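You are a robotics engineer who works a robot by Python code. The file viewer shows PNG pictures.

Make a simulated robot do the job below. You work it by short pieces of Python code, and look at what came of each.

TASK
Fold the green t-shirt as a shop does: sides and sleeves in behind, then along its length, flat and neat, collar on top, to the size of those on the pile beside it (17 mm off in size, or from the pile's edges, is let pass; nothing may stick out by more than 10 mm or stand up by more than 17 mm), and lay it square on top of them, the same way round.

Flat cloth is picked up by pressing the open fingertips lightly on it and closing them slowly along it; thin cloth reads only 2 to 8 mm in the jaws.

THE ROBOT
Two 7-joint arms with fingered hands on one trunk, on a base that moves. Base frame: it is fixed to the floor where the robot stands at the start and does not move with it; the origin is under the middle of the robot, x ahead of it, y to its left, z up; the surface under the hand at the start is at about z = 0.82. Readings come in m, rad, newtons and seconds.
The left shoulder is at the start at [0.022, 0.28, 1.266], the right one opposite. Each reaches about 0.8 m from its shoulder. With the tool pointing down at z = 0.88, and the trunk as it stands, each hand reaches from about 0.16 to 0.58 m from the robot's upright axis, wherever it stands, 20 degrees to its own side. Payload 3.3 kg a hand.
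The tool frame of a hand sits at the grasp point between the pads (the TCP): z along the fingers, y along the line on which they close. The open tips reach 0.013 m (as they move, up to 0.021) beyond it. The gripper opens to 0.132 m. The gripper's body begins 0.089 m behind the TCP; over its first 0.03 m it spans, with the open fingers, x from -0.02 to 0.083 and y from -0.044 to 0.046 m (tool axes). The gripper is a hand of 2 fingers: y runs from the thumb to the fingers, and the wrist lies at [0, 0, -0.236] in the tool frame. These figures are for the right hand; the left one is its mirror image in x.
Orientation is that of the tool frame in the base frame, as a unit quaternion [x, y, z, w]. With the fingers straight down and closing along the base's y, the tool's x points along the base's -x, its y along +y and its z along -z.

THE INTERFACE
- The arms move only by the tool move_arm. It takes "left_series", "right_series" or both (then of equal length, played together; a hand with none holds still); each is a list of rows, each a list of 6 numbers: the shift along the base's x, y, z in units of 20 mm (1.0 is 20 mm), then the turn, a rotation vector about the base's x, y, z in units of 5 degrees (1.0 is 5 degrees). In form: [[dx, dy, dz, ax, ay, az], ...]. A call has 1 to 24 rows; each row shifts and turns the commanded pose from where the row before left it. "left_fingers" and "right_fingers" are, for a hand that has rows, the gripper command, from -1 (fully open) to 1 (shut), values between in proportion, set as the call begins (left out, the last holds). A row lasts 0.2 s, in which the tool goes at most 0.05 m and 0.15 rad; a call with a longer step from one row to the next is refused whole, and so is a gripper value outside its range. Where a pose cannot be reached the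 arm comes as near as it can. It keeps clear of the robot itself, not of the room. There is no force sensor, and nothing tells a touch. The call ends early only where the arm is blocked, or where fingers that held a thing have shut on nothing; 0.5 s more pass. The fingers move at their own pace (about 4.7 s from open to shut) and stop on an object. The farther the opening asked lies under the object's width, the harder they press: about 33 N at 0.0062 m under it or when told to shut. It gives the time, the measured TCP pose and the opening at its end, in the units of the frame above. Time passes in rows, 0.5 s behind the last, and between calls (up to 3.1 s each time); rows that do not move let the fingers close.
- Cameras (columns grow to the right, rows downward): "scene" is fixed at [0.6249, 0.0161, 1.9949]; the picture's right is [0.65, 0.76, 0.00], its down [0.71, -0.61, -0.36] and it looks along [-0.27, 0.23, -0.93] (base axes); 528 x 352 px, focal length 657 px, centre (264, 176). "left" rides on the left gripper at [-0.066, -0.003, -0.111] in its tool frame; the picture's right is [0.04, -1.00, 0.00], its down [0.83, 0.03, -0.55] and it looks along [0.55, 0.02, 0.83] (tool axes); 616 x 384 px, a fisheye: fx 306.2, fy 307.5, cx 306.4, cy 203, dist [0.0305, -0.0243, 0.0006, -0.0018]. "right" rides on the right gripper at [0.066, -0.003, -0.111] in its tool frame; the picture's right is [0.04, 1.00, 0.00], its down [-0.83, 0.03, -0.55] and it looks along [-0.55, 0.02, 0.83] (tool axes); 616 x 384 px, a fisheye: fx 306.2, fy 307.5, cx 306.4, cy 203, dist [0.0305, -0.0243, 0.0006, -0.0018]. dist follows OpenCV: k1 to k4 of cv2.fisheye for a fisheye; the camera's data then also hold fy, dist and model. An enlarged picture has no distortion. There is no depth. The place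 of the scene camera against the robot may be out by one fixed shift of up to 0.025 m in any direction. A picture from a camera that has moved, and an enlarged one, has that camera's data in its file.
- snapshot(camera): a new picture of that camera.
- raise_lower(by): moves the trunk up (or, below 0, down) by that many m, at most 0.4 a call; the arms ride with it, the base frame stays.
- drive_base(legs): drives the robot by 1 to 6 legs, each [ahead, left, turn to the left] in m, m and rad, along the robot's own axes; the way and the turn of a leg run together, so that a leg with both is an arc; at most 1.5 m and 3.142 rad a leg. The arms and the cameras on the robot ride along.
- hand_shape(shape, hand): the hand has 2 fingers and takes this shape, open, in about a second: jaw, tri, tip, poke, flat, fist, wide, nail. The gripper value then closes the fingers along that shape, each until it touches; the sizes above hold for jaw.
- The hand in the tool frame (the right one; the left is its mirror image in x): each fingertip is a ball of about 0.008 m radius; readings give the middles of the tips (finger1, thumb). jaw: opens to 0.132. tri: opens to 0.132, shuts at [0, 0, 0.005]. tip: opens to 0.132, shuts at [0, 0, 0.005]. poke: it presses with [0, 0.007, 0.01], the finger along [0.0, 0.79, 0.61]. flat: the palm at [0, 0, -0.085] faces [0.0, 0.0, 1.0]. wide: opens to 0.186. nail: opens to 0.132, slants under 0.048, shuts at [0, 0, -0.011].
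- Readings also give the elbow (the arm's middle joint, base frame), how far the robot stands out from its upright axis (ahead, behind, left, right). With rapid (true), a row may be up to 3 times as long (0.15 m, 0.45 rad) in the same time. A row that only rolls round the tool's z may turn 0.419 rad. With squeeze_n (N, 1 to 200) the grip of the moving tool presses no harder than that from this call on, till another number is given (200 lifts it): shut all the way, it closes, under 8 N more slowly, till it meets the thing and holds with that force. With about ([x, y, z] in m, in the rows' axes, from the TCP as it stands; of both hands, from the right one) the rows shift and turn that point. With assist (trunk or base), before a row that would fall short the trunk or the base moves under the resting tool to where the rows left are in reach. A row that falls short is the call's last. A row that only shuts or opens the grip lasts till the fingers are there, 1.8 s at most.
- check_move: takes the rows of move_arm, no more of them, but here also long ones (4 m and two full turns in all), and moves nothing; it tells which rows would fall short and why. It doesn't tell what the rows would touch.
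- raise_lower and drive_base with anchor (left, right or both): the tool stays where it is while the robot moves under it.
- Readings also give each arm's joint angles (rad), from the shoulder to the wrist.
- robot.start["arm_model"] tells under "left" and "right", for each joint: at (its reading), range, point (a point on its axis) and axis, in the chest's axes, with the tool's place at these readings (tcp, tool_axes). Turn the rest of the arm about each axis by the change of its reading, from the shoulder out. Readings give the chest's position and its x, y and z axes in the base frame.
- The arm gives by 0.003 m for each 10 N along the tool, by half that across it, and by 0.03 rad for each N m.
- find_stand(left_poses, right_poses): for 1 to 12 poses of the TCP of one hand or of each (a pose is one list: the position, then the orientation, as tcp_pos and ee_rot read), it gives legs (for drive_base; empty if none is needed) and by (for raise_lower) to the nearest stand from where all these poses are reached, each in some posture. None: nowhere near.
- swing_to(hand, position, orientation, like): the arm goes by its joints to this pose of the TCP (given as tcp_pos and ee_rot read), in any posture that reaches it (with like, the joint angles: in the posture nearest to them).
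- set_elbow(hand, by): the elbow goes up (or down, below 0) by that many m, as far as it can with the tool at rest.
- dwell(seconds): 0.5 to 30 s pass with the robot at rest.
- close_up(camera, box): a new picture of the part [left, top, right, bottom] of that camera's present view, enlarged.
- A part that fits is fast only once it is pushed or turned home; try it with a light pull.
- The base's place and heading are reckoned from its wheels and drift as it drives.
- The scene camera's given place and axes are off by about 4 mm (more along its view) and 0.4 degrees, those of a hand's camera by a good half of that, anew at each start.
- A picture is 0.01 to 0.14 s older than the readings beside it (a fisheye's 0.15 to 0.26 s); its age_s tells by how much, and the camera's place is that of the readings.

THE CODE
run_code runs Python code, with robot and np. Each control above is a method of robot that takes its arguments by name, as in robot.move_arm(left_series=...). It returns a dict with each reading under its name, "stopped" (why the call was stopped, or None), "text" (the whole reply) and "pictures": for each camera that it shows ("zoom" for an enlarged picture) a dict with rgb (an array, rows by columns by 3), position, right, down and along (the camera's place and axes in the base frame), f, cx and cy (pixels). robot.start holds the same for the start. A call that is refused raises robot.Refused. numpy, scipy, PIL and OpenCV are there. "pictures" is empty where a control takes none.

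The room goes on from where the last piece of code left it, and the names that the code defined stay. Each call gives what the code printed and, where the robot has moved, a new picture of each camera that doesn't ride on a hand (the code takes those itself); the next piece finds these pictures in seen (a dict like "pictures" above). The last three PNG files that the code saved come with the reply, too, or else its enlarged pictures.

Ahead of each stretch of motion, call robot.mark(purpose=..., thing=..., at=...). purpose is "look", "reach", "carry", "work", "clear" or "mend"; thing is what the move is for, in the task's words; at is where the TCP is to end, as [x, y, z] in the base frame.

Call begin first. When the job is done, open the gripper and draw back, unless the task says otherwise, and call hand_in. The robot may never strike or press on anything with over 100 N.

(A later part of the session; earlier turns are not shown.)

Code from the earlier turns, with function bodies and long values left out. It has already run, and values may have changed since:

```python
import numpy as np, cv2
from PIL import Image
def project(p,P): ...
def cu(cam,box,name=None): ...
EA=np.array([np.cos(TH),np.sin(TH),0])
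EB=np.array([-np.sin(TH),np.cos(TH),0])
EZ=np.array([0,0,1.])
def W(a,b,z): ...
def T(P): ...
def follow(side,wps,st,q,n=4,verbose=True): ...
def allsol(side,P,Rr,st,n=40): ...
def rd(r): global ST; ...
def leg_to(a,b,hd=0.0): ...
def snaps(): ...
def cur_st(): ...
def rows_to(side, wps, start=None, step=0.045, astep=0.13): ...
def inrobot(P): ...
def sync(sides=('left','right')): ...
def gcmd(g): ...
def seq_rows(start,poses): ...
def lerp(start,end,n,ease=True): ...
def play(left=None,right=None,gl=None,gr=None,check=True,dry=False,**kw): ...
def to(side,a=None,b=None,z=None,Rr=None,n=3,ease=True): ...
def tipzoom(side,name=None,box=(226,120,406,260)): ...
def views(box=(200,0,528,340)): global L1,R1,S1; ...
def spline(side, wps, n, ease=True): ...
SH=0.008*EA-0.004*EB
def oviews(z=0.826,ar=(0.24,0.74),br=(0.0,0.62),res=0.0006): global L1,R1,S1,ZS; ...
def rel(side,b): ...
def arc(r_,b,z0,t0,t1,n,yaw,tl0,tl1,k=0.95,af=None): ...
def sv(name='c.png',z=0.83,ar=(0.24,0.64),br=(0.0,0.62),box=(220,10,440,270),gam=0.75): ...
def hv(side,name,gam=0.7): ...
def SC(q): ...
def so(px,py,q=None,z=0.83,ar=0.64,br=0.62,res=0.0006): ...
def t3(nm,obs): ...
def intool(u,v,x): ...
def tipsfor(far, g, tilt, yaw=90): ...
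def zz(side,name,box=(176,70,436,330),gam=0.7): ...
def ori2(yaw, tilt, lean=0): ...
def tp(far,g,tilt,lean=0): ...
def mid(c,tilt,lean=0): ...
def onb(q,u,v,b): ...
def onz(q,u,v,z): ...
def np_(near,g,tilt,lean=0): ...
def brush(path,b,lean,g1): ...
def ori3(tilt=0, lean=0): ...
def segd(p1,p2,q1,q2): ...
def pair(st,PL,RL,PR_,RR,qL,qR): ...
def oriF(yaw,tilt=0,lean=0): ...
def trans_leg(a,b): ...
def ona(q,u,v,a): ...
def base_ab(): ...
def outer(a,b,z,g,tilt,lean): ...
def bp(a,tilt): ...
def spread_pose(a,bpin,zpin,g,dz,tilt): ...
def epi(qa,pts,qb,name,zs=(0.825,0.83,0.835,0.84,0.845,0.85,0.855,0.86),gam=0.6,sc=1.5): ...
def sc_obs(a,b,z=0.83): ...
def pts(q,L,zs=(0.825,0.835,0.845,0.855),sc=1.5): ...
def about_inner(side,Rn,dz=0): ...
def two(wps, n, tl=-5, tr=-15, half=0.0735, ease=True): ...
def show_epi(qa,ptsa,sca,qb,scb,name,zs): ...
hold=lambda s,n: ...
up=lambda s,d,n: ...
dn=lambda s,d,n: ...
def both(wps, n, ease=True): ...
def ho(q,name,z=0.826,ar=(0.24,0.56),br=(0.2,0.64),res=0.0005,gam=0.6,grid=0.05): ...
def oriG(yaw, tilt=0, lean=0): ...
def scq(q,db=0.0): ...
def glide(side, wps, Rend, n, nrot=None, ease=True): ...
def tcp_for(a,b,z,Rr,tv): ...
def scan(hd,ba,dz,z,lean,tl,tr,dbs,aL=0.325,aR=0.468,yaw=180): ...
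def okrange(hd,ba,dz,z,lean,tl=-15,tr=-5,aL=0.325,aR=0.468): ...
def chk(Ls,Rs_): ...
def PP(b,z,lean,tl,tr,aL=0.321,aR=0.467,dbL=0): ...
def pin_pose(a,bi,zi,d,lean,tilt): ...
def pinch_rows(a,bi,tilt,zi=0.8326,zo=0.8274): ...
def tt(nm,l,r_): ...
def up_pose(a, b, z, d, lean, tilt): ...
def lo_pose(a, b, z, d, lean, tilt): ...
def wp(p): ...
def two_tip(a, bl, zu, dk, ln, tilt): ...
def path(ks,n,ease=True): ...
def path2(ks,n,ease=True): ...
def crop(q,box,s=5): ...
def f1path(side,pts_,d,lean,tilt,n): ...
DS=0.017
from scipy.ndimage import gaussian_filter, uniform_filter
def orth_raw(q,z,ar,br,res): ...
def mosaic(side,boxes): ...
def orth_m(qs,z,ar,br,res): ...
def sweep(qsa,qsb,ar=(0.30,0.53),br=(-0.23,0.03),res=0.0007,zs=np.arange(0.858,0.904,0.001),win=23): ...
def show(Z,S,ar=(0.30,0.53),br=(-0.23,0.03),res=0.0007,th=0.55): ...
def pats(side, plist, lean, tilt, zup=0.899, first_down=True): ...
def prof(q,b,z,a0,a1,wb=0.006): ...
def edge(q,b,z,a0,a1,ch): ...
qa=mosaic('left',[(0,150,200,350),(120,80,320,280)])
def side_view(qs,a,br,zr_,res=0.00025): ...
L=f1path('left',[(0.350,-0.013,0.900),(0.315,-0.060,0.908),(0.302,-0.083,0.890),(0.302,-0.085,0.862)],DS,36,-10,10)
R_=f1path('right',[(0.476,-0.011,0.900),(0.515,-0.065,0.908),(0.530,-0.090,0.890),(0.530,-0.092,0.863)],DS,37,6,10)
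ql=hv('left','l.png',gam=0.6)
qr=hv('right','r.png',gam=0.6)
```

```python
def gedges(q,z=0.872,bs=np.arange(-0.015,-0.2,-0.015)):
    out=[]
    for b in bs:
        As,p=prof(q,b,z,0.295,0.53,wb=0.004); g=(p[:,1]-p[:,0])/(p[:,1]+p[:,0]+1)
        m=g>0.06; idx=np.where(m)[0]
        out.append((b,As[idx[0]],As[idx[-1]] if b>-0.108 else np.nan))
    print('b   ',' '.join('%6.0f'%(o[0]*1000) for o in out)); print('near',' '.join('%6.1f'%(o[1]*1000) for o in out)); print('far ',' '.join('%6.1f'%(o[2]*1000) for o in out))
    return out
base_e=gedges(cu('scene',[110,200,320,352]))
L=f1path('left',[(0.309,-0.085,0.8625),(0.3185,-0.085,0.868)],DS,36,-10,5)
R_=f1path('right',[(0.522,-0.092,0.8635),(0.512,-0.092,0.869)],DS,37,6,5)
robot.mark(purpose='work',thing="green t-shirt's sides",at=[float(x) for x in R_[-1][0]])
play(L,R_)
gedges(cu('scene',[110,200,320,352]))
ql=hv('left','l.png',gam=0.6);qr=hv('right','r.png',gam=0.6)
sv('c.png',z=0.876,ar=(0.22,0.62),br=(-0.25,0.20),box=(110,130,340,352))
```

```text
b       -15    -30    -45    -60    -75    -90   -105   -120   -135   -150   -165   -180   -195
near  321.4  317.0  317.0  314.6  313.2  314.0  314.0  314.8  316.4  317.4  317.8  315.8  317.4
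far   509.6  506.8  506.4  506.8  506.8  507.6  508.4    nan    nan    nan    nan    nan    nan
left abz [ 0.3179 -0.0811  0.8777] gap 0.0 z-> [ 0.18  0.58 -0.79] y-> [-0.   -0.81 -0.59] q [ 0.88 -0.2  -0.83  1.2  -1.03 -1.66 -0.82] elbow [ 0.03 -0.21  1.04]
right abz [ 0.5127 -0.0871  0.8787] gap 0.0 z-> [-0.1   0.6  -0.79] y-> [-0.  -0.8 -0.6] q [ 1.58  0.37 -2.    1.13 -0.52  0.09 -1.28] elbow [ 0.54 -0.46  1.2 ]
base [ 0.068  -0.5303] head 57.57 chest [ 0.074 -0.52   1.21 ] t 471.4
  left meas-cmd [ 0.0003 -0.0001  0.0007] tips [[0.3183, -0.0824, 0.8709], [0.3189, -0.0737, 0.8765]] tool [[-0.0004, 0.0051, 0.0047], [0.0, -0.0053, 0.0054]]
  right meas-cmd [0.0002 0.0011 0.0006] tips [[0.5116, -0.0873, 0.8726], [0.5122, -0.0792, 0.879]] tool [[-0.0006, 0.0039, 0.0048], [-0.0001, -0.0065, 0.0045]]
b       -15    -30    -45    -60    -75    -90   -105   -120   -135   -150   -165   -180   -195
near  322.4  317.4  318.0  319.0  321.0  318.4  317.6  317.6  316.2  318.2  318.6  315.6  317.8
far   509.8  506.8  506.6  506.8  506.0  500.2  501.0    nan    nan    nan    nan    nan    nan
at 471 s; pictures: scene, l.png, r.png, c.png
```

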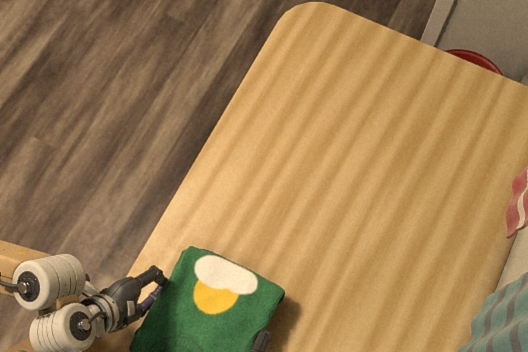

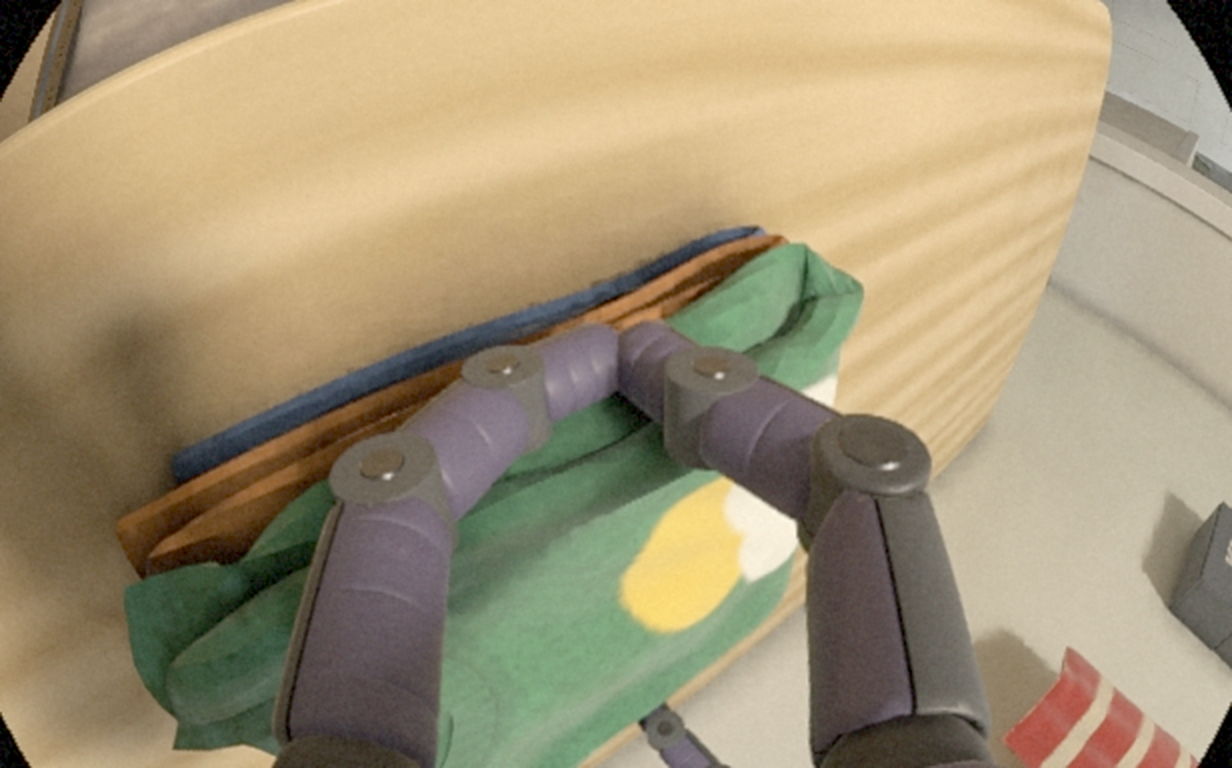

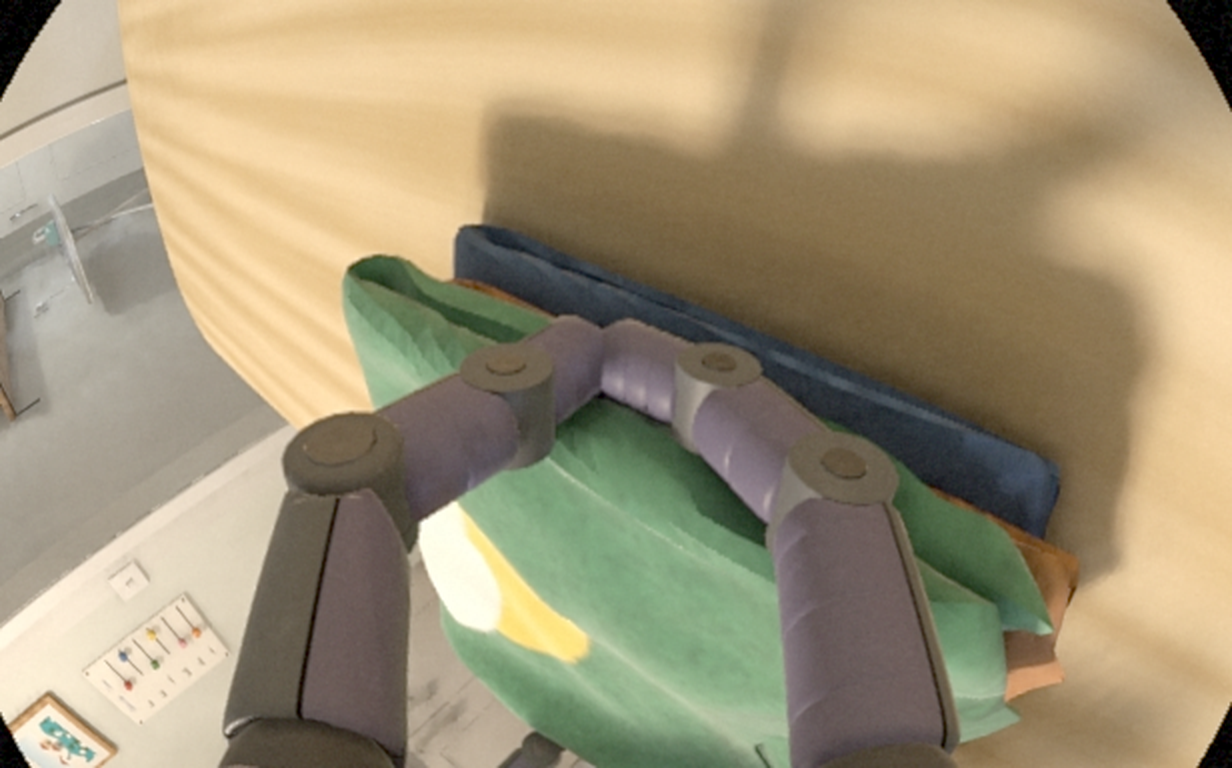

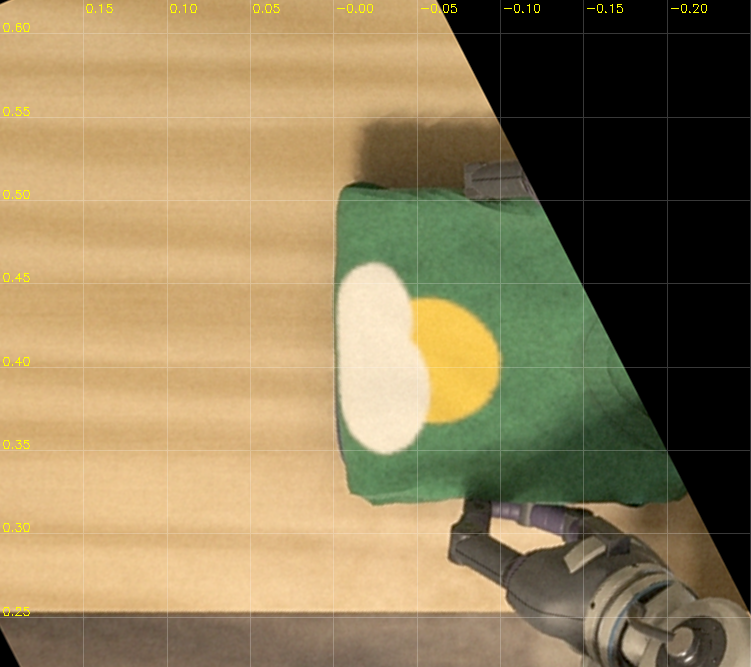

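```python
L=f1path('left',[(0.3225,-0.085,0.870)],DS,36,-10,2); R_=f1path('right',[(0.507,-0.092,0.871)],DS,37,6,2)
L+=[L[-1]]; R_+=[R_[-1]]
L+=lerp(L[-1],up_pose(0.308,-0.088,0.872,DS,36,-10),2,ease=False); R_+=lerp(R_[-1],up_pose(0.524,-0.095,0.873,DS,37,6),2,ease=False)
L+=lerp(L[-1],up_pose(0.301,-0.118,0.864,DS,34,-12),3); R_+=lerp(R_[-1],up_pose(0.531,-0.127,0.865,DS,37,6),3)
play(L,R_)
gedges(cu('scene',[110,200,320,352]))
ql=hv('left','l.png',gam=0.6);qr=hv('right','r.png',gam=0.6)
sv('c.png',z=0.876,ar=(0.22,0.62),br=(-0.25,0.20),box=(110,130,340,352))
```

```text
left abz [ 0.2995 -0.1136  0.8736] gap 0.0 z-> [ 0.21  0.55 -0.81] y-> [-0.   -0.83 -0.56] q [ 0.7  -0.12 -0.88  1.51 -0.57 -1.76 -1.22] elbow [-0.   -0.22  1.  ]
right abz [ 0.5309 -0.1223  0.8744] gap 0.0 z-> [-0.1   0.6  -0.79] y-> [-0.  -0.8 -0.6] q [ 1.59  0.51 -2.    1.28 -0.5   0.05 -1.31] elbow [ 0.56 -0.49  1.2 ]
base [ 0.068  -0.5303] head 57.57 chest [ 0.074 -0.52   1.209] t 474.2
  left meas-cmd [-0.0005  0.0001  0.0008] tips [[0.3, -0.1151, 0.8649], [0.3005, -0.1053, 0.8729]] tool [[-0.0008, 0.0061, 0.0063], [-0.0001, -0.0065, 0.0053]]
  right meas-cmd [-0.0006  0.0009  0.0003] tips [[0.5299, -0.1237, 0.8671], [0.5298, -0.1139, 0.8764]] tool [[-0.0005, 0.0055, 0.0051], [-0.0008, -0.0079, 0.0036]]
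b       -15    -30    -45    -60    -75    -90   -105   -120   -135   -150   -165   -180   -195
near  321.8  317.4  317.6  315.6  314.6  315.0  315.4  316.6  316.8  317.4  318.0  316.0  318.2
far   510.0  507.0  506.6  506.8  506.6  506.6  506.2    nan    nan    nan    nan    nan    nan
at 474 s; pictures: scene, l.png, r.png, c.png
```

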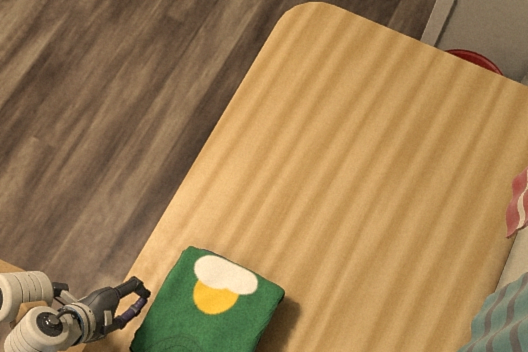

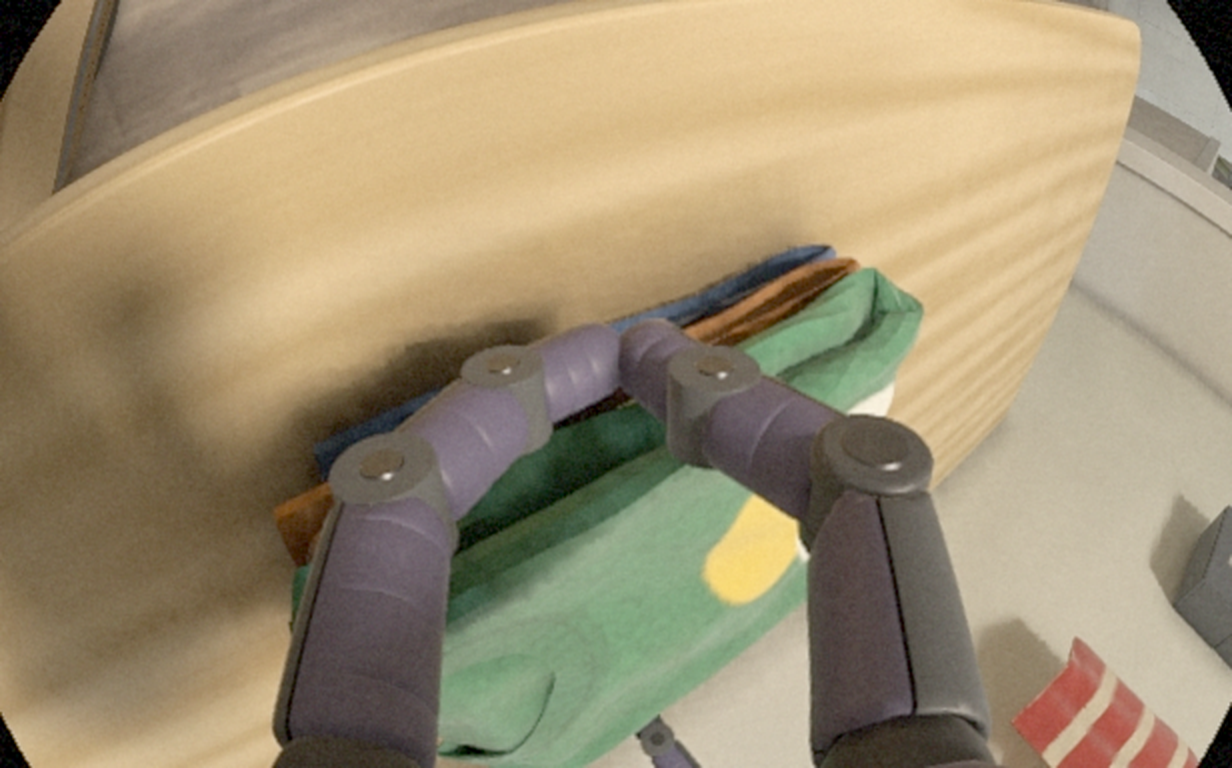

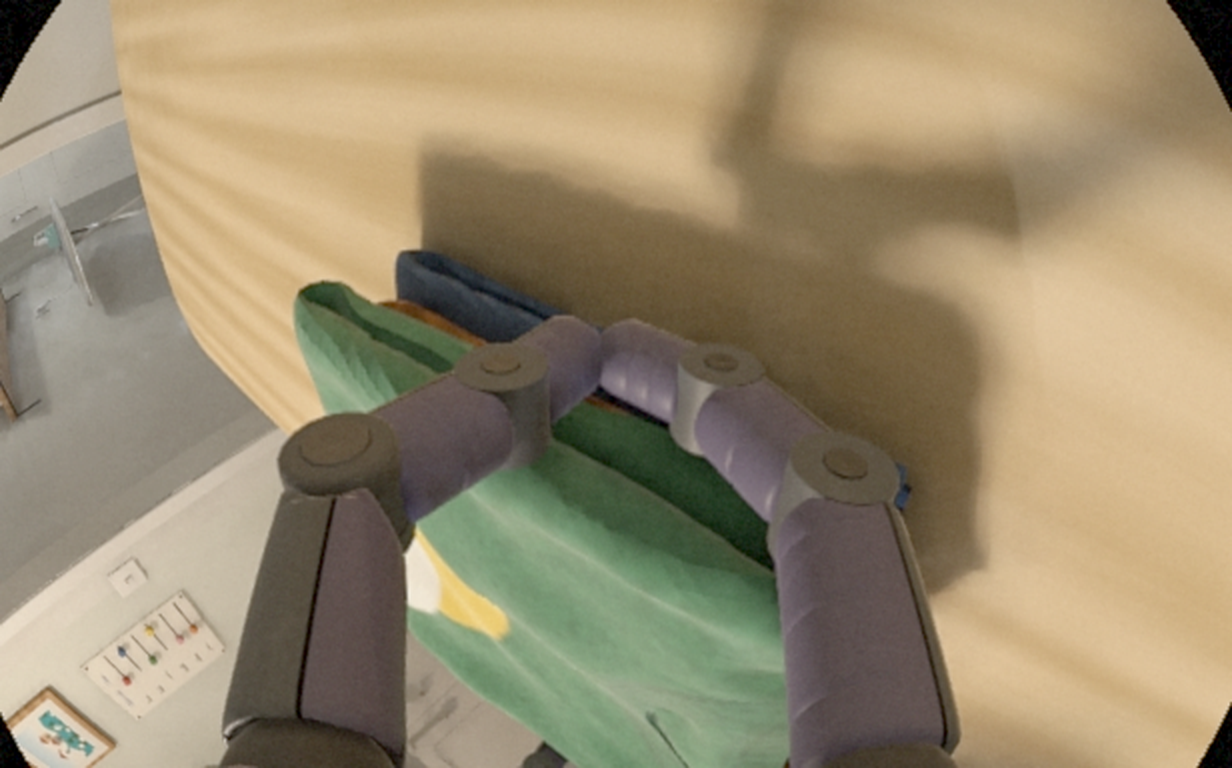

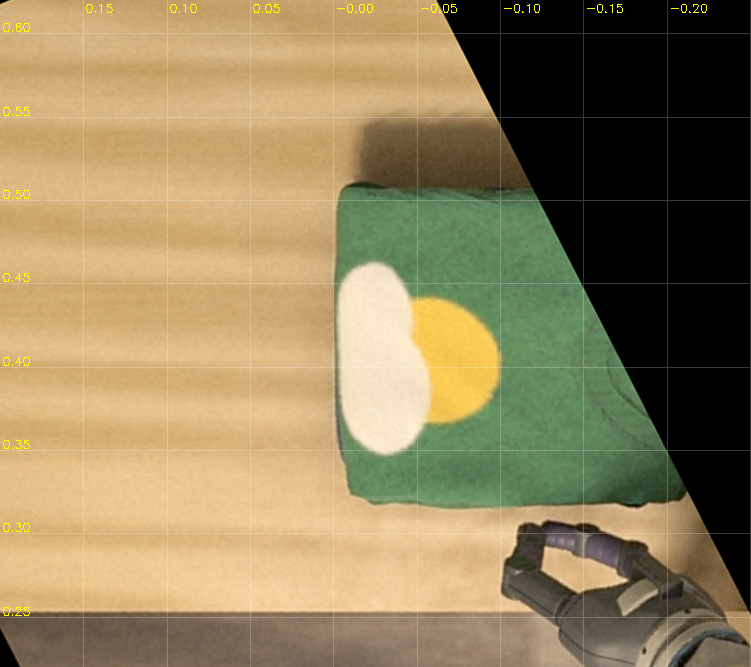

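```python
L=f1path('left',[(0.310,-0.118,0.8635),(0.319,-0.118,0.868),(0.325,-0.118,0.872)],DS,34,-12,5)
R_=f1path('right',[(0.522,-0.127,0.864),(0.512,-0.127,0.869),(0.503,-0.127,0.874)],DS,37,6,5)
L+=[L[-1]]; R_+=[R_[-1]]
L+=lerp(L[-1],up_pose(0.312,-0.118,0.879,DS,34,-12),2,ease=False); R_+=lerp(R_[-1],up_pose(0.518,-0.127,0.881,DS,37,6),2,ease=False)
L+=lerp(L[-1],up_pose(0.300,-0.080,0.905,DS,34,-12),4); R_+=lerp(R_[-1],up_pose(0.531,-0.085,0.905,DS,37,4),4)
play(L,R_)
gedges(cu('scene',[110,200,320,352]))
ql=hv('left','l.png',gam=0.6);qr=hv('right','r.png',gam=0.6)
sv('c.png',z=0.876,ar=(0.22,0.62),br=(-0.25,0.20),box=(110,130,340,352))
```

```text
left abz [ 0.2984 -0.0757  0.9146] gap 0.0 z-> [ 0.21  0.55 -0.81] y-> [-0.   -0.83 -0.56] q [ 0.74 -0.14 -0.7   1.51 -0.61 -1.8  -1.36] elbow [ 0.   -0.22  1.01]
right abz [ 0.5307 -0.0804  0.9144] gap 0.0 z-> [-0.08  0.6  -0.8 ] y-> [-0.  -0.8 -0.6] q [ 1.65  0.37 -1.98  1.1  -0.59  0.13 -1.28] elbow [ 0.54 -0.46  1.22]
base [ 0.068  -0.5303] head 57.57 chest [ 0.074 -0.52   1.209] t 477.1
  left meas-cmd [-0.0006 -0.      0.0008] tips [[0.2991, -0.078, 0.907], [0.2994, -0.0674, 0.9139]] tool [[-0.0004, 0.0062, 0.005], [-0.0001, -0.0065, 0.0053]]
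  right meas-cmd [-0.0007  0.0008  0.0003] tips [[0.5298, -0.0817, 0.9071], [0.5308, -0.0704, 0.9151]] tool [[-0.0005, 0.0055, 0.0051], [0.0005, -0.0084, 0.0055]]
b       -15    -30    -45    -60    -75    -90   -105   -120   -135   -150   -165   -180   -195
near  321.6  317.6  317.4  315.2  313.8  314.6  315.4  316.6  317.2  318.0  317.6  315.6  317.6
far   509.8  507.2  506.6  506.8  506.8  507.0  506.2    nan    nan    nan    nan    nan    nan
at 477 s; pictures: scene, l.png, r.png, c.png
```

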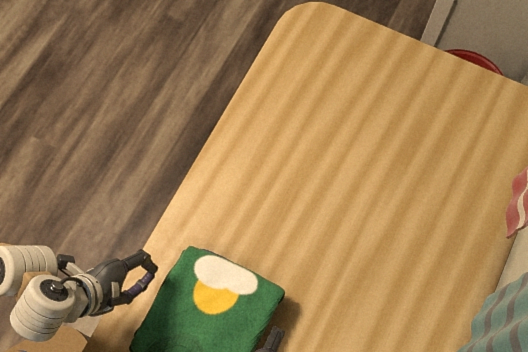

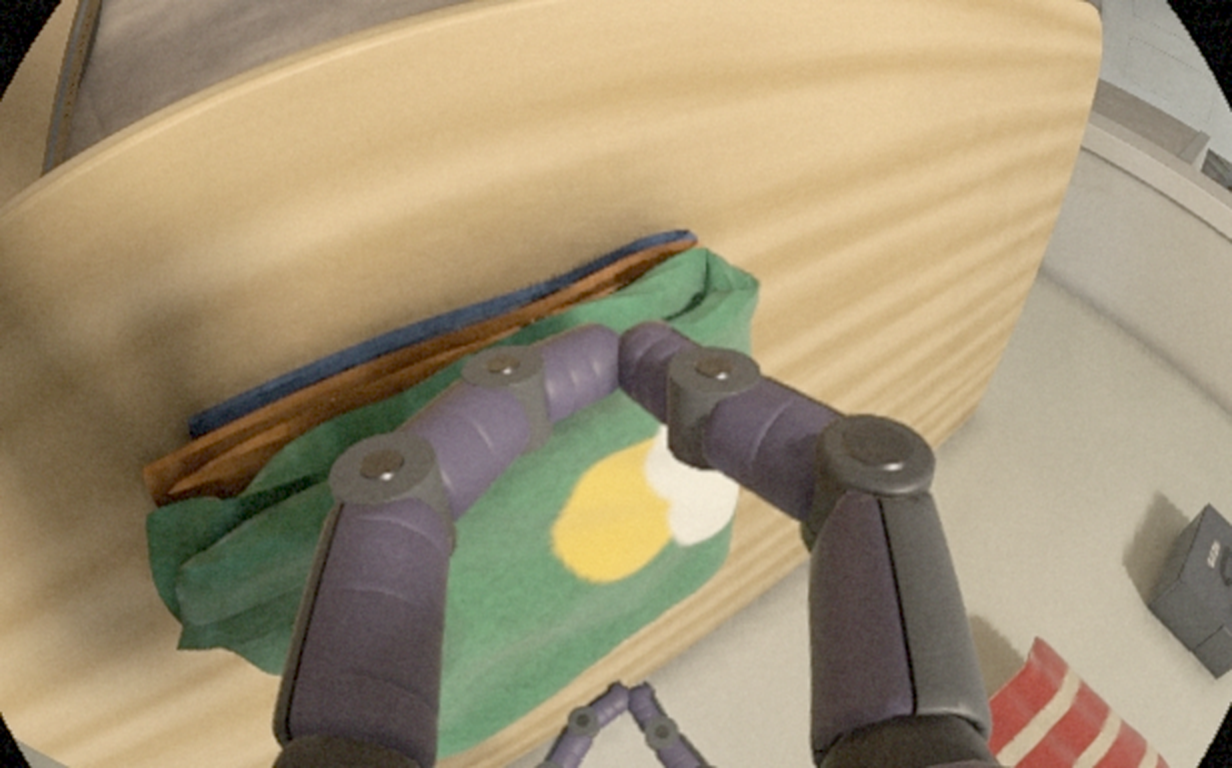

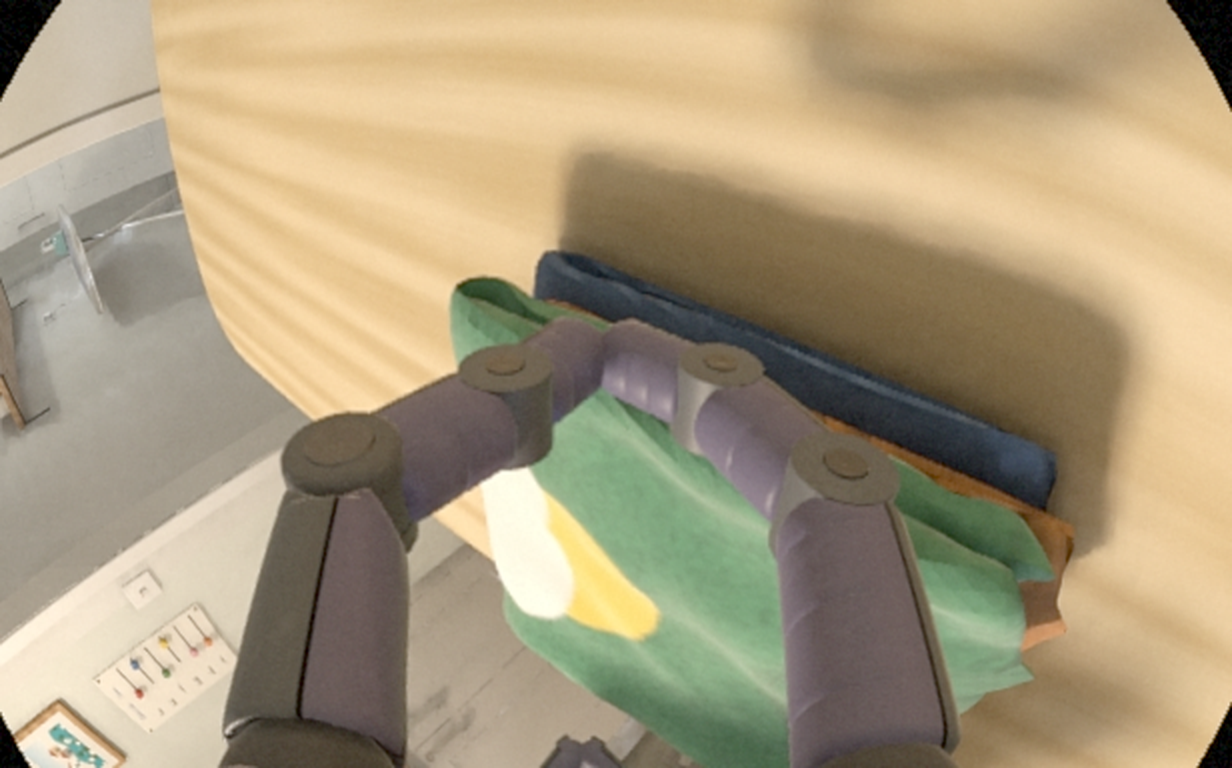

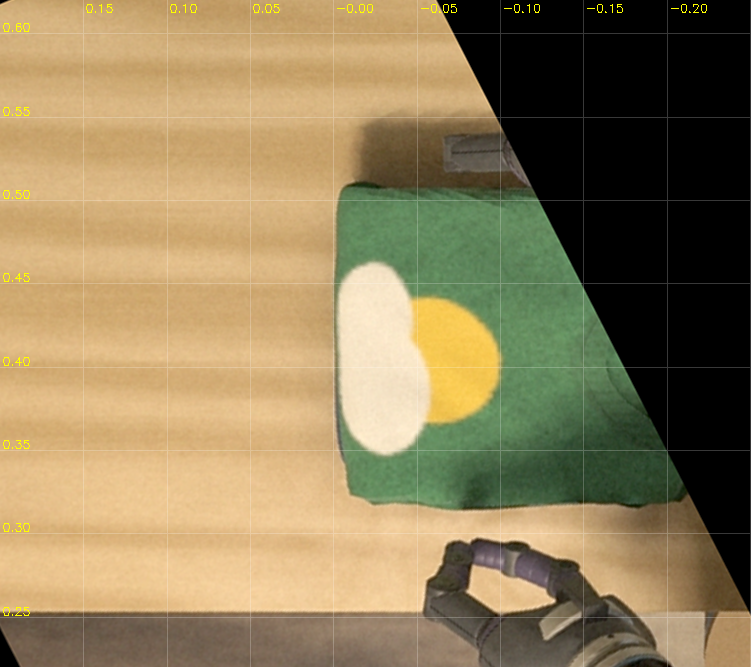

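```python
q=cu('scene',[125,240,213,340]); Image.fromarray((255*(q['rgb']/255.)**0.6).astype(np.uint8)).resize((880,1000),Image.LANCZOS).save('c.png')
print('far edge by L',[ona(ql,u/2,v/2,0.500).tolist() for u,v in [(722,568),(680,603),(620,648),(560,687),(500,725),(445,755)]])
print('near edge by R',[ona(qr,u/2,v/2,0.330).tolist() for u,v in [(505,615),(530,648),(580,682),(630,712),(680,750)]])
zl=zz('left','l.png',box=(60,184,260,384),gam=0.5)
zr=zz('right','r.png',box=(400,190,560,350),gam=0.55)
```

```text
far edge by L [[0.5, 0.003, 0.8896], [0.5, -0.0278, 0.8923], [0.5, -0.0671, 0.8946], [0.5, -0.1027, 0.8951], [0.5, -0.1372, 0.8961], [0.5, -0.1678, 0.8956]]
near edge by R [[0.33, -0.0005, 0.8883], [0.33, -0.0237, 0.8945], [0.33, -0.055, 0.8934], [0.33, -0.0834, 0.8913], [0.33, -0.1132, 0.8935]]
at 477 s; pictures: c.png, l.png, r.png
```

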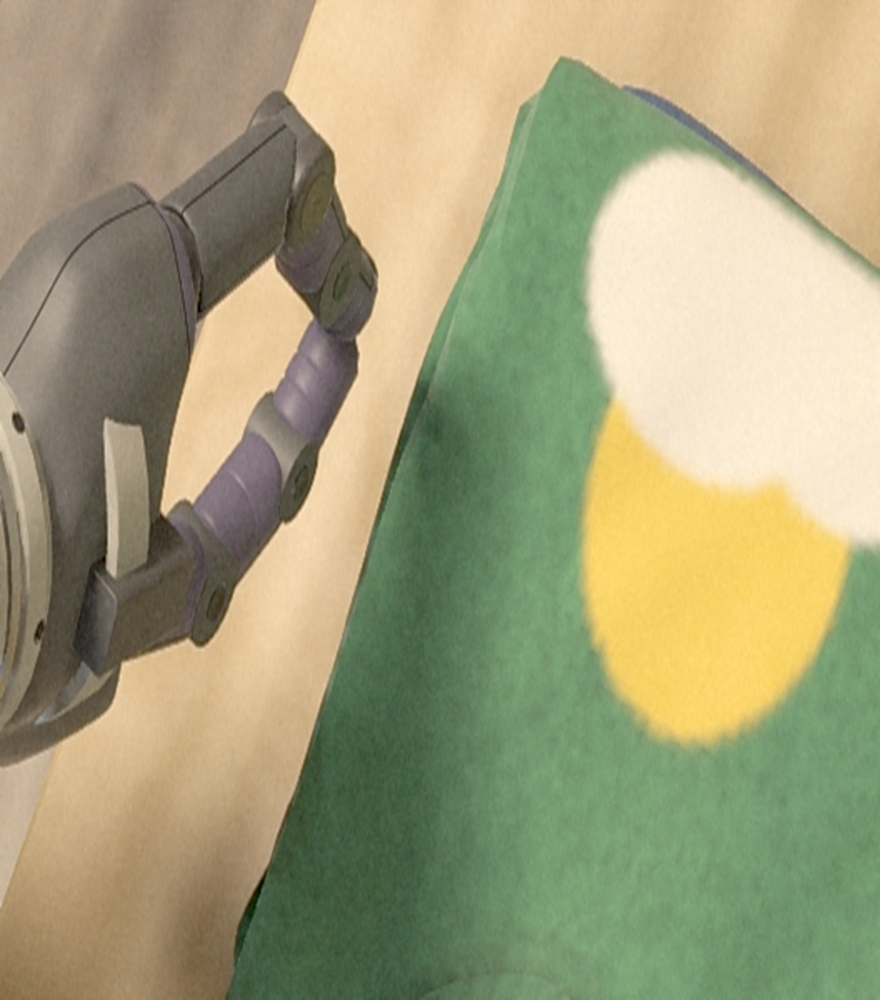

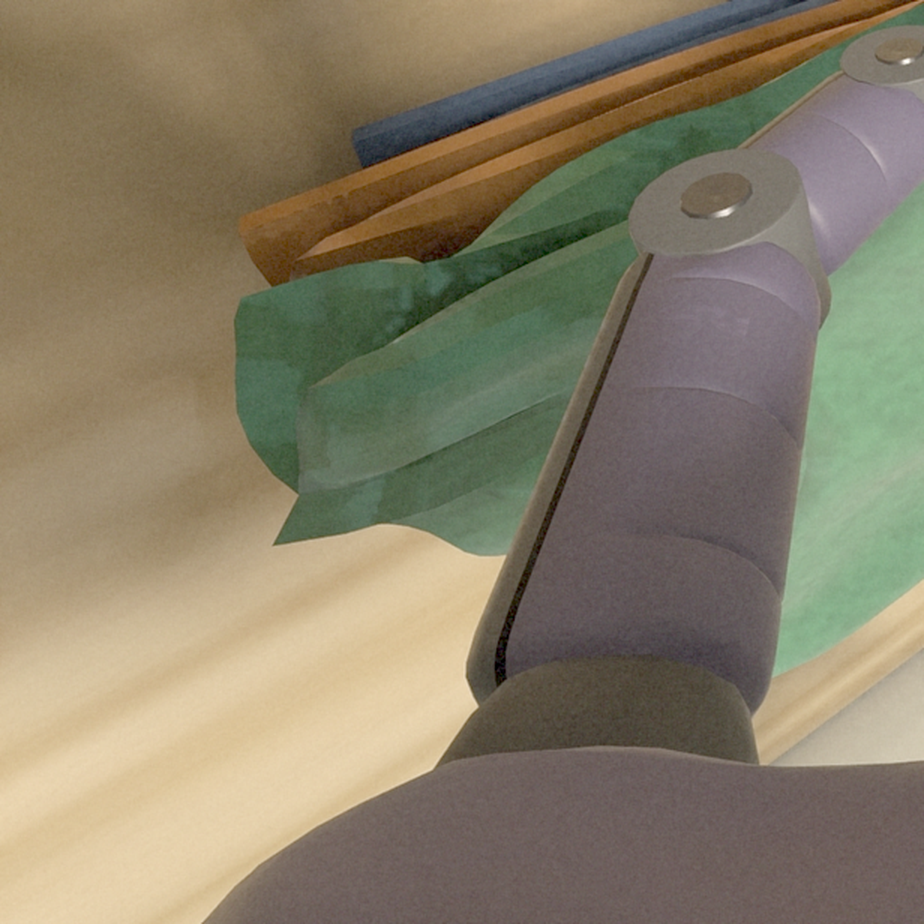

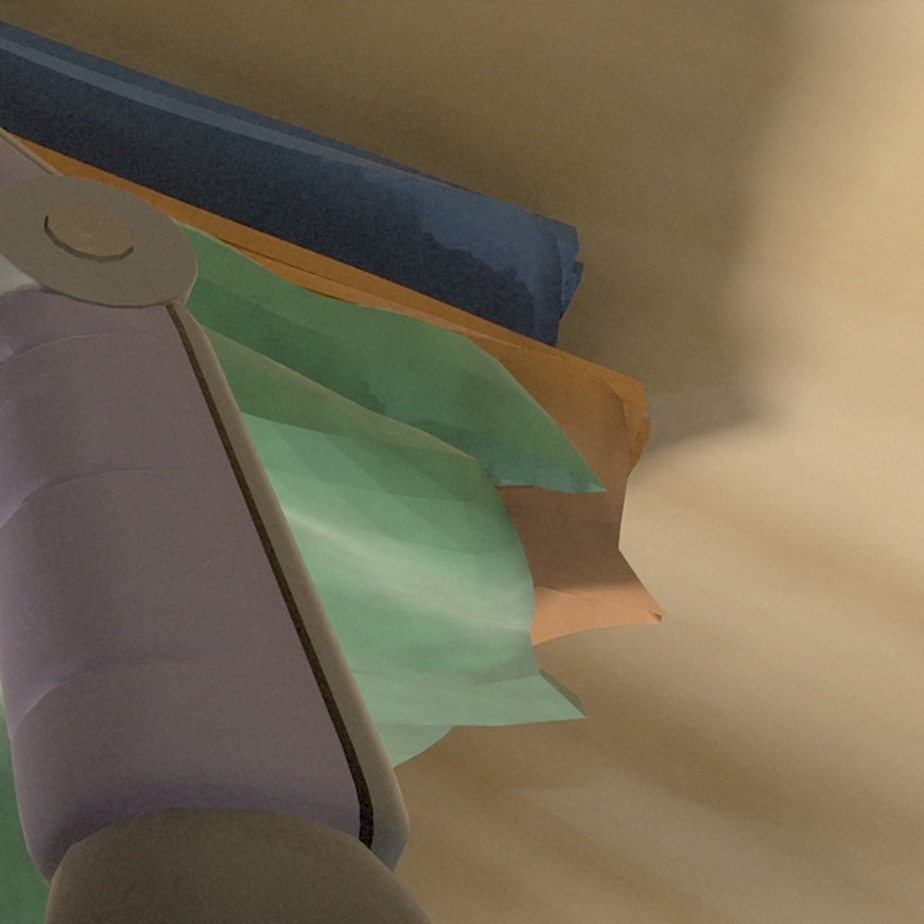

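```python
def scene_mos():
    return [cu('scene',[x,y,x+88,y+60]) for y in (238,292) for x in (125,165,205)]
def orth_s(qs,z,ar,br,res,off):
    qs2=[]
    for q in qs:
        q=dict(q); q['position']=np.array(q['position'])-np.array(SH)+off[0]*EA+off[1]*EB; qs2.append(q)
    return orth_m(qs2,z,ar,br,res)
QS=scene_mos()
QL=mosaic('left',[(200,150,390,340),(180,230,330,384),(70,200,230,360),(250,110,400,260)])
QR=mosaic('right',[(220,130,380,290),(230,224,390,384),(340,224,500,384),(400,190,560,350)])
AR=(0.30,0.53);BR=(-0.23,0.03)
A=orth_s(QS,0.886,AR,BR,0.0005,(0.003,0.0105)); B=orth_m(QL,0.886,AR,BR,0.0005); C=orth_m(QR,0.886,AR,BR,0.0005)
def enh(im):
    g=np.log(im.sum(-1)+5); f=gaussian_filter(g,1.5)-gaussian_filter(g,8); return np.repeat(np.clip(128+f*2500,0,255)[...,None],3,-1)
top=np.hstack([255*(x/255)**0.7 for x in (A,B,C)]); bot=np.hstack([enh(x) for x in (A,B,C)])
Image.fromarray(np.vstack([top,bot]).astype(np.uint8)).save('c.png')
```

```text
at 477 s; pictures: c.png
```

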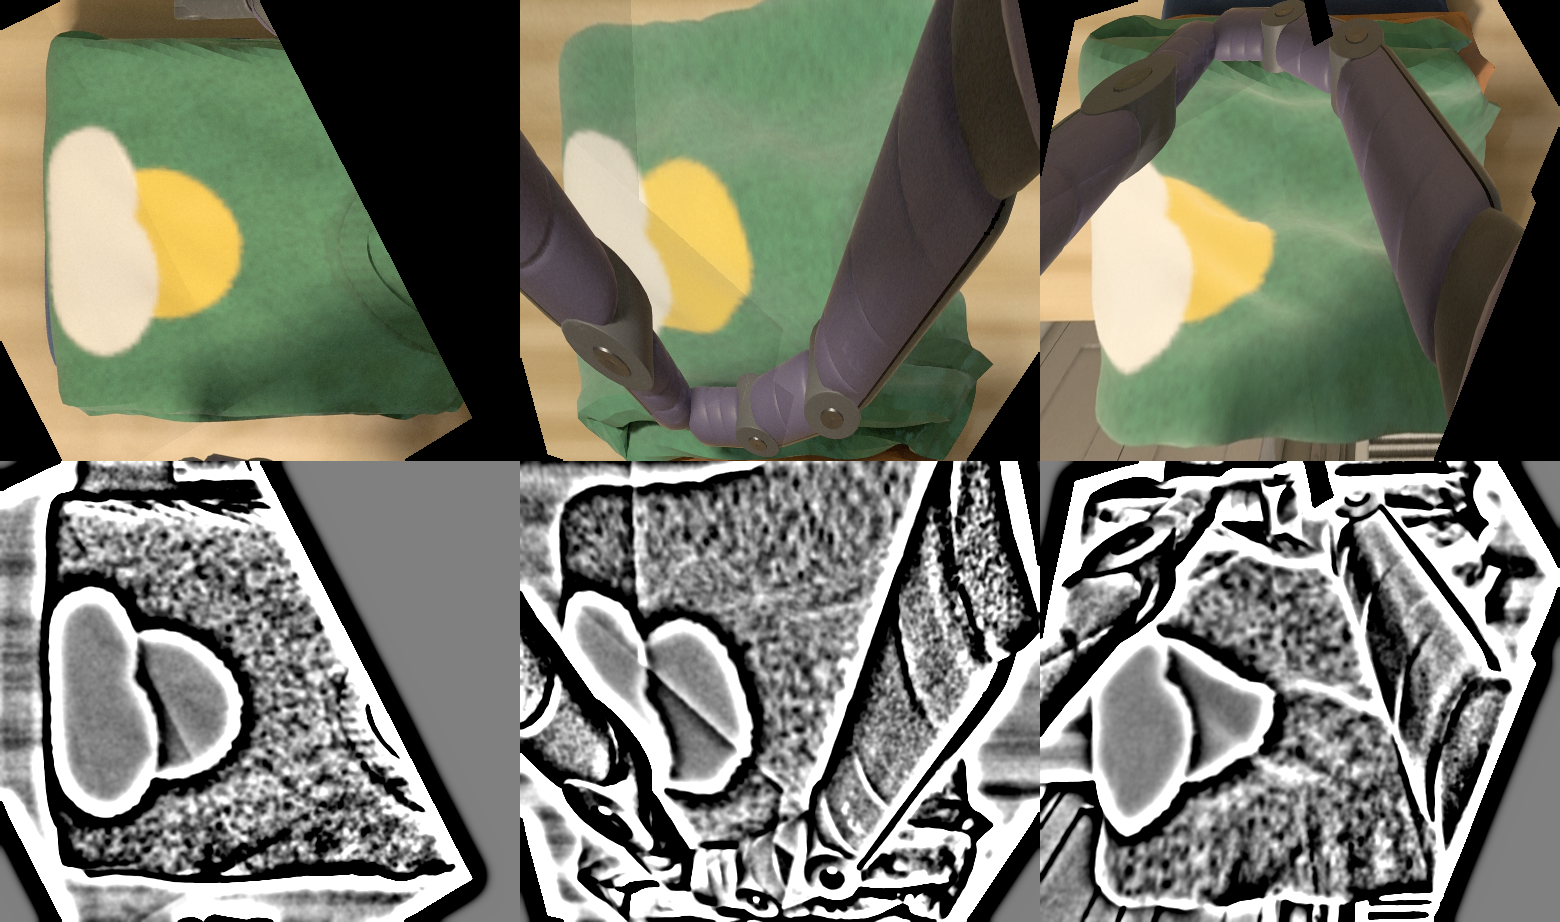

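```python
RES=0.0007
def feat(im):
    g=np.log(im.sum(-1)+5)
    m=((im[...,1]>im[...,0]*1.08)&(im[...,1]>im[...,2]*1.05)).astype(np.float32); m=cv2.erode(m,np.ones((5,5)))
    f=gaussian_filter(g*m,1.3)/np.maximum(gaussian_filter(m,1.3),1e-3)-gaussian_filter(g*m,4)/np.maximum(gaussian_filter(m,4),1e-3)
    s=np.sqrt(gaussian_filter(f*f*m,6)/np.maximum(gaussian_filter(m,6),1e-3))+1e-3
    return np.clip(f/s,-2,2),m
def feat_m(qs,z):
    F=None
    for q in qs:
        f,m=feat(orth_raw(q,z,AR,BR,RES))
        if F is None: F=np.zeros_like(f); M=np.zeros_like(m)
        F+=f*m; M+=m
    return F/np.maximum(M,1),np.minimum(M,1)
def sh_scene(qs,off):
    return [dict(q,position=np.array(q['position'])-np.array(SH)+off[0]*EA+off[1]*EB) for q in qs]
ZS_=np.arange(0.866,0.908,0.001)
def vol(qs): return [feat_m(qs,z) for z in ZS_]
def ncc(Va,Vb,sh=(0,0),win=25):
    sc=[]
    for (fa,ma),(fb,mb) in zip(Va,Vb):
        fa=np.roll(fa,sh,(0,1)); ma=np.roll(ma,sh,(0,1)); m=ma*mb; U=lambda x:uniform_filter(x*m,win)
        n=U(fa*fb)/np.sqrt(np.maximum(U(fa**2)*U(fb**2),1e-10)); n[uniform_filter(m,win)<0.55]=-1; sc.append(n)
    sc=np.array(sc); return ZS_[sc.argmax(0)],sc.max(0)
VS=vol(sh_scene(QS,(0.003,0.0105))); VL=vol(QL); VR=vol(QR)
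for nm,V in (('R',VR),('L',VL)):
    best=[]
    for sj in range(-6,7,1):
        Z,S=ncc(VS,V,(0,sj)); best.append((round(float(S[S>-0.5].mean()),3),sj))
    print(nm,best); sj=max(best)[1]
    Z,S=ncc(VS,V,(0,sj)); show(Z,S,AR,BR,RES,th=0.5)
```

```text
R [(0.44, -6), (0.398, -5), (0.35, -4), (0.315, -3), (0.297, -2), (0.291, -1), (0.291, 0), (0.293, 1), (0.292, 2), (0.29, 3), (0.288, 4), (0.289, 5), (0.292, 6)]
a\b      0   -15   -30   -45   -60   -75   -90  -105  -120  -135  -150  -164  -180  -195  -210
0.500     .     .     .     .     .   899     .     .     .     .     .     .     .     .     .
0.485     .     .     .     .   891     .     .     .     .     .     .     .     .     .     .
0.470     .     .     .     .   892   891   889   888     .     .     .     .     .     .     .
0.455     .     .     .     .   893   892   891   889   888     .     .     .     .     .     .
0.440     .     .     .     .     .   893   892   892   891     .     .     .     .     .     .
0.425     .     .     .     .     .     .     .     .     .   890     .     .     .     .     .
0.410     .     .     .     .     .     .     .     .     .     .     .     .     .     .     .
0.395     .     .     .     .     .     .   882   881   879     .     .     .     .     .     .
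0.380     .     .     .     .     .     .   883   881   879   878     .     .     .     .     .
0.365     .     .     .   887   885   883   883   882   880   880     .     .     .     .     .
0.350     .   891   890   888   886   885   883   884   883   887     .     .     .     .     .
0.335     .   893   893   894   892   893   890   889   888   889     .     .     .     .     .
0.320     .     .     .     .     .     .     .     .     .     .     .     .     .     .     .
L [(0.302, -6), (0.296, -5), (0.294, -4), (0.295, -3), (0.297, -2), (0.297, -1), (0.293, 0), (0.292, 1), (0.295, 2), (0.297, 3), (0.296, 4), (0.297, 5), (0.298, 6)]
a\b      0   -15   -30   -45   -60   -75   -90  -105  -120  -135  -150  -164  -180  -195  -210
0.500     .     .     .     .     .     .     .     .     .     .     .     .     .     .     .
0.485     .     .     .     .     .     .     .     .     .     .     .     .     .     .     .
0.470     .     .     .     .     .     .     .     .     .     .     .     .     .     .     .
0.455     .     .     .     .     .     .     .     .     .     .     .     .     .     .     .
0.440     .     .     .     .     .     .     .     .     .     .     .     .     .     .     .
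0.425     .     .     .     .     .     .     .     .     .   891     .     .     .     .     .
0.410     .     .     .     .     .     .     .     .     .     .     .     .     .     .     .
0.395     .     .     .     .     .     .     .     .     .     .     .     .     .     .     .
0.380     .     .     .     .     .     .     .     .     .     .     .     .     .     .     .
0.365     .     .     .     .     .   880     .     .     .     .     .     .     .     .     .
0.350     .     .     .     .     .   880     .     .     .     .     .   873   881     .     .
0.335     .     .     .     .     .     .   894     .     .     .     .     .     .     .     .
0.320     .     .     .     .     .     .     .     .     .     .     .     .     .     .     .
at 477 s; pictures: none, as the robot has not moved
```

```python
res_={}
for nm,V in (('R',VR),('L',VL)):
    best=[]
    for sj in range(-13,-4,1):
        Z,S=ncc(VS,V,(0,sj)); best.append((round(float(S[S>-0.5].mean()),3),sj))
    print(nm,best); sj=max(best)[1]
    Z,S=ncc(VS,V,(0,sj)); res_[nm]=(Z,S); show(Z,S,AR,BR,RES,th=0.47)
m=(res_['R'][1]>0.5)&(res_['L'][1]>0.45); print(m.sum(),np.median((res_['R'][0]-res_['L'][0])[m]))
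```

```text
R [(0.281, -13), (0.28, -12), (0.297, -11), (0.335, -10), (0.384, -9), (0.43, -8), (0.453, -7), (0.44, -6), (0.398, -5)]
a\b      0   -15   -30   -45   -60   -75   -90  -105  -120  -135  -150  -164  -180  -195  -210
0.500     .   878     .     .   894   900     .     .     .     .     .     .     .     .     .
0.485     .     .     .     .   891   890     .     .     .     .     .     .     .     .     .
0.470     .     .     .   891   891   890   889   888   888     .     .     .     .     .     .
0.455     .     .     .   892   892   892   891   890   888     .     .     .     .     .     .
0.440     .     .     .     .     .   892   892   892   891     .     .     .     .     .     .
0.425     .     .     .     .     .     .     .     .     .   890     .     .     .     .     .
0.410     .     .     .     .     .     .     .     .     .     .     .     .     .     .     .
0.395     .     .     .     .     .     .   882   881   879     .     .     .     .     .     .
0.380     .     .     .     .     .     .   883   881   879   878     .     .     .     .     .
0.365     .     .     .   887   885   883   883   882   881   880     .     .     .     .     .
0.350     .     .     .   888   886   885   883   883     .   888     .     .     .     .     .
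0.335     .     .   893     .   892   893   890   889   887   890     .     .     .     .     .
0.320     .     .     .     .     .     .     .     .     .     .     .     .     .     .     .
L [(0.313, -13), (0.342, -12), (0.372, -11), (0.386, -10), (0.375, -9), (0.349, -8), (0.32, -7), (0.302, -6), (0.296, -5)]
a\b      0   -15   -30   -45   -60   -75   -90  -105  -120  -135  -150  -164  -180  -195  -210
0.500     .     .     .   891     .     .     .     .     .     .     .     .     .     .     .
0.485     .     .     .     .   887     .     .     .     .     .     .     .     .     .     .
0.470   886   884     .     .   888     .   886   886   886     .     .     .     .     .     .
0.455     .     .     .   889   889   889     .     .     .     .     .     .     .     .     .
0.440     .     .     .     .     .   889   889   889   889   888     .     .     .     .     .
0.425     .     .     .     .     .     .   886   888   888   887     .     .     .     .     .
0.410     .     .     .     .     .     .     .   879     .   885     .     .     .     .     .
0.395     .     .     .     .     .     .   879   878   877     .     .     .     .     .     .
0.380     .     .     .     .     .   880   880   878     .     .     .     .     .     .     .
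0.365     .     .     .   882   881   880   880     .     .     .     .     .     .     .     .
0.350     .     .     .     .   881   880     .   892     .     .     .   881   881     .     .
0.335     .     .     .     .     .     .   894     .     .     .     .     .     .     .     .
0.320     .     .     .     .     .     .     .     .     .     .     .     .     .     .     .
7245 0.0030000000000000027
at 477 s; pictures: none, as the robot has not moved
```

```python
sync()
def mid_pose(a,b,z,lean,tilt):
    Rr=oriF(180,tilt,lean); return (W(a,b,z)-Rr.apply([0,0,0.005]),Rr)
def mpath(side,pts_,lean,tilt,n,ease=True):
    Rr=oriF(180,tilt,lean); w=[tuple(T(mid_pose(a,b,z,lean,tilt)[0])) for a,b,z in pts_]
    return glide(side,w,Rr,n,ease=ease)
L=mpath('left',[(0.297,-0.062,0.880),(0.298,-0.060,0.853)],8,-32,7)
R_=f1path('right',[(0.530,-0.02,0.895),(0.528,0.006,0.872)],DS,40,4,7)
print(chk(L,R_))
```

```text
right hand would fall short: row 6, 7 (row 6: joint 3 at its end (1 is at the shoulder); short by 0.014 m and 0.0 rad; the last po
at 477 s; pictures: scene
```

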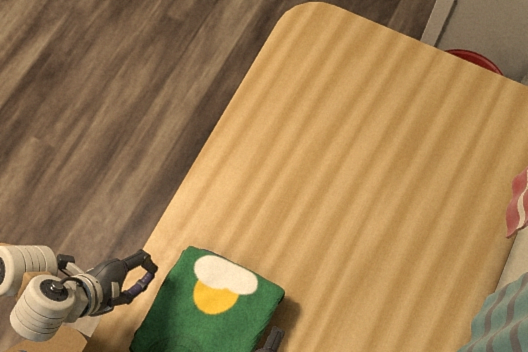

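```python
for le,ti,bb in [(46,0,0.006),(50,0,0.006),(50,-4,0.006),(54,0,0.006),(50,-4,0.002),(56,-4,0.008)]:
    R_=f1path('right',[(0.529,-0.02,0.895),(0.527,bb,0.876)],DS,le,ti,7); print(le,ti,bb,chk(L,R_))
```

```text
46 0 0.006 OK
50 0 0.006 OK
50 -4 0.006 OK
54 0 0.006 OK
50 -4 0.002 OK
56 -4 0.008 OK
at 477 s; pictures: scene
```

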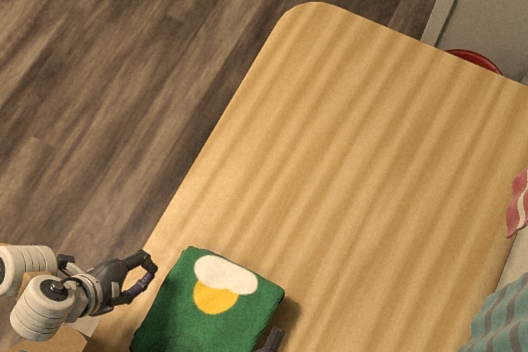

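```python
R_=f1path('right',[(0.529,-0.02,0.895),(0.528,0.006,0.873)],DS,46,2,7)
robot.mark(purpose='reach',thing="green t-shirt's sides",at=[float(x) for x in R_[-1][0]])
play(L,R_)
ql=hv('left','l.png',gam=0.6);qr=hv('right','r.png',gam=0.6)
q=cu('scene',[125,240,225,340]); Image.fromarray((255*(q['rgb']/255.)**0.6).astype(np.uint8)).resize((900,900),Image.LANCZOS).save('c.png')
```

```text
left abz [ 0.2959 -0.0603  0.8572] gap 0.0 z-> [ 0.52  0.12 -0.84] y-> [ 0.   -0.99 -0.14] q [ 0.63 -0.22  0.05  1.33 -1.23 -1.39 -1.32] elbow [-0.   -0.23  0.99]
right abz [0.5297 0.0093 0.8821] gap 0.0 z-> [-0.03  0.72 -0.7 ] y-> [ 0.   -0.7  -0.72] q [ 1.45 -0.06 -2.57  0.36 -0.02  0.42 -0.81] elbow [ 0.44 -0.4   1.14]
base [ 0.068  -0.5303] head 57.57 chest [ 0.074 -0.519  1.21 ] t 480.3
  left meas-cmd [0.0005 0.0003 0.    ] tips [[0.2982, -0.0658, 0.8519], [0.2981, -0.0534, 0.8543]] tool [[-0.0004, 0.0062, 0.005], [-0.0001, -0.0064, 0.0044]]
  right meas-cmd [ 0.0016  0.001  -0.0005] tips [[0.5291, 0.0091, 0.8746], [0.5294, 0.0189, 0.885]] tool [[-0.0005, 0.0055, 0.0051], [-0.0002, -0.0088, 0.0049]]
at 480 s; pictures: scene, l.png, r.png, c.png
```

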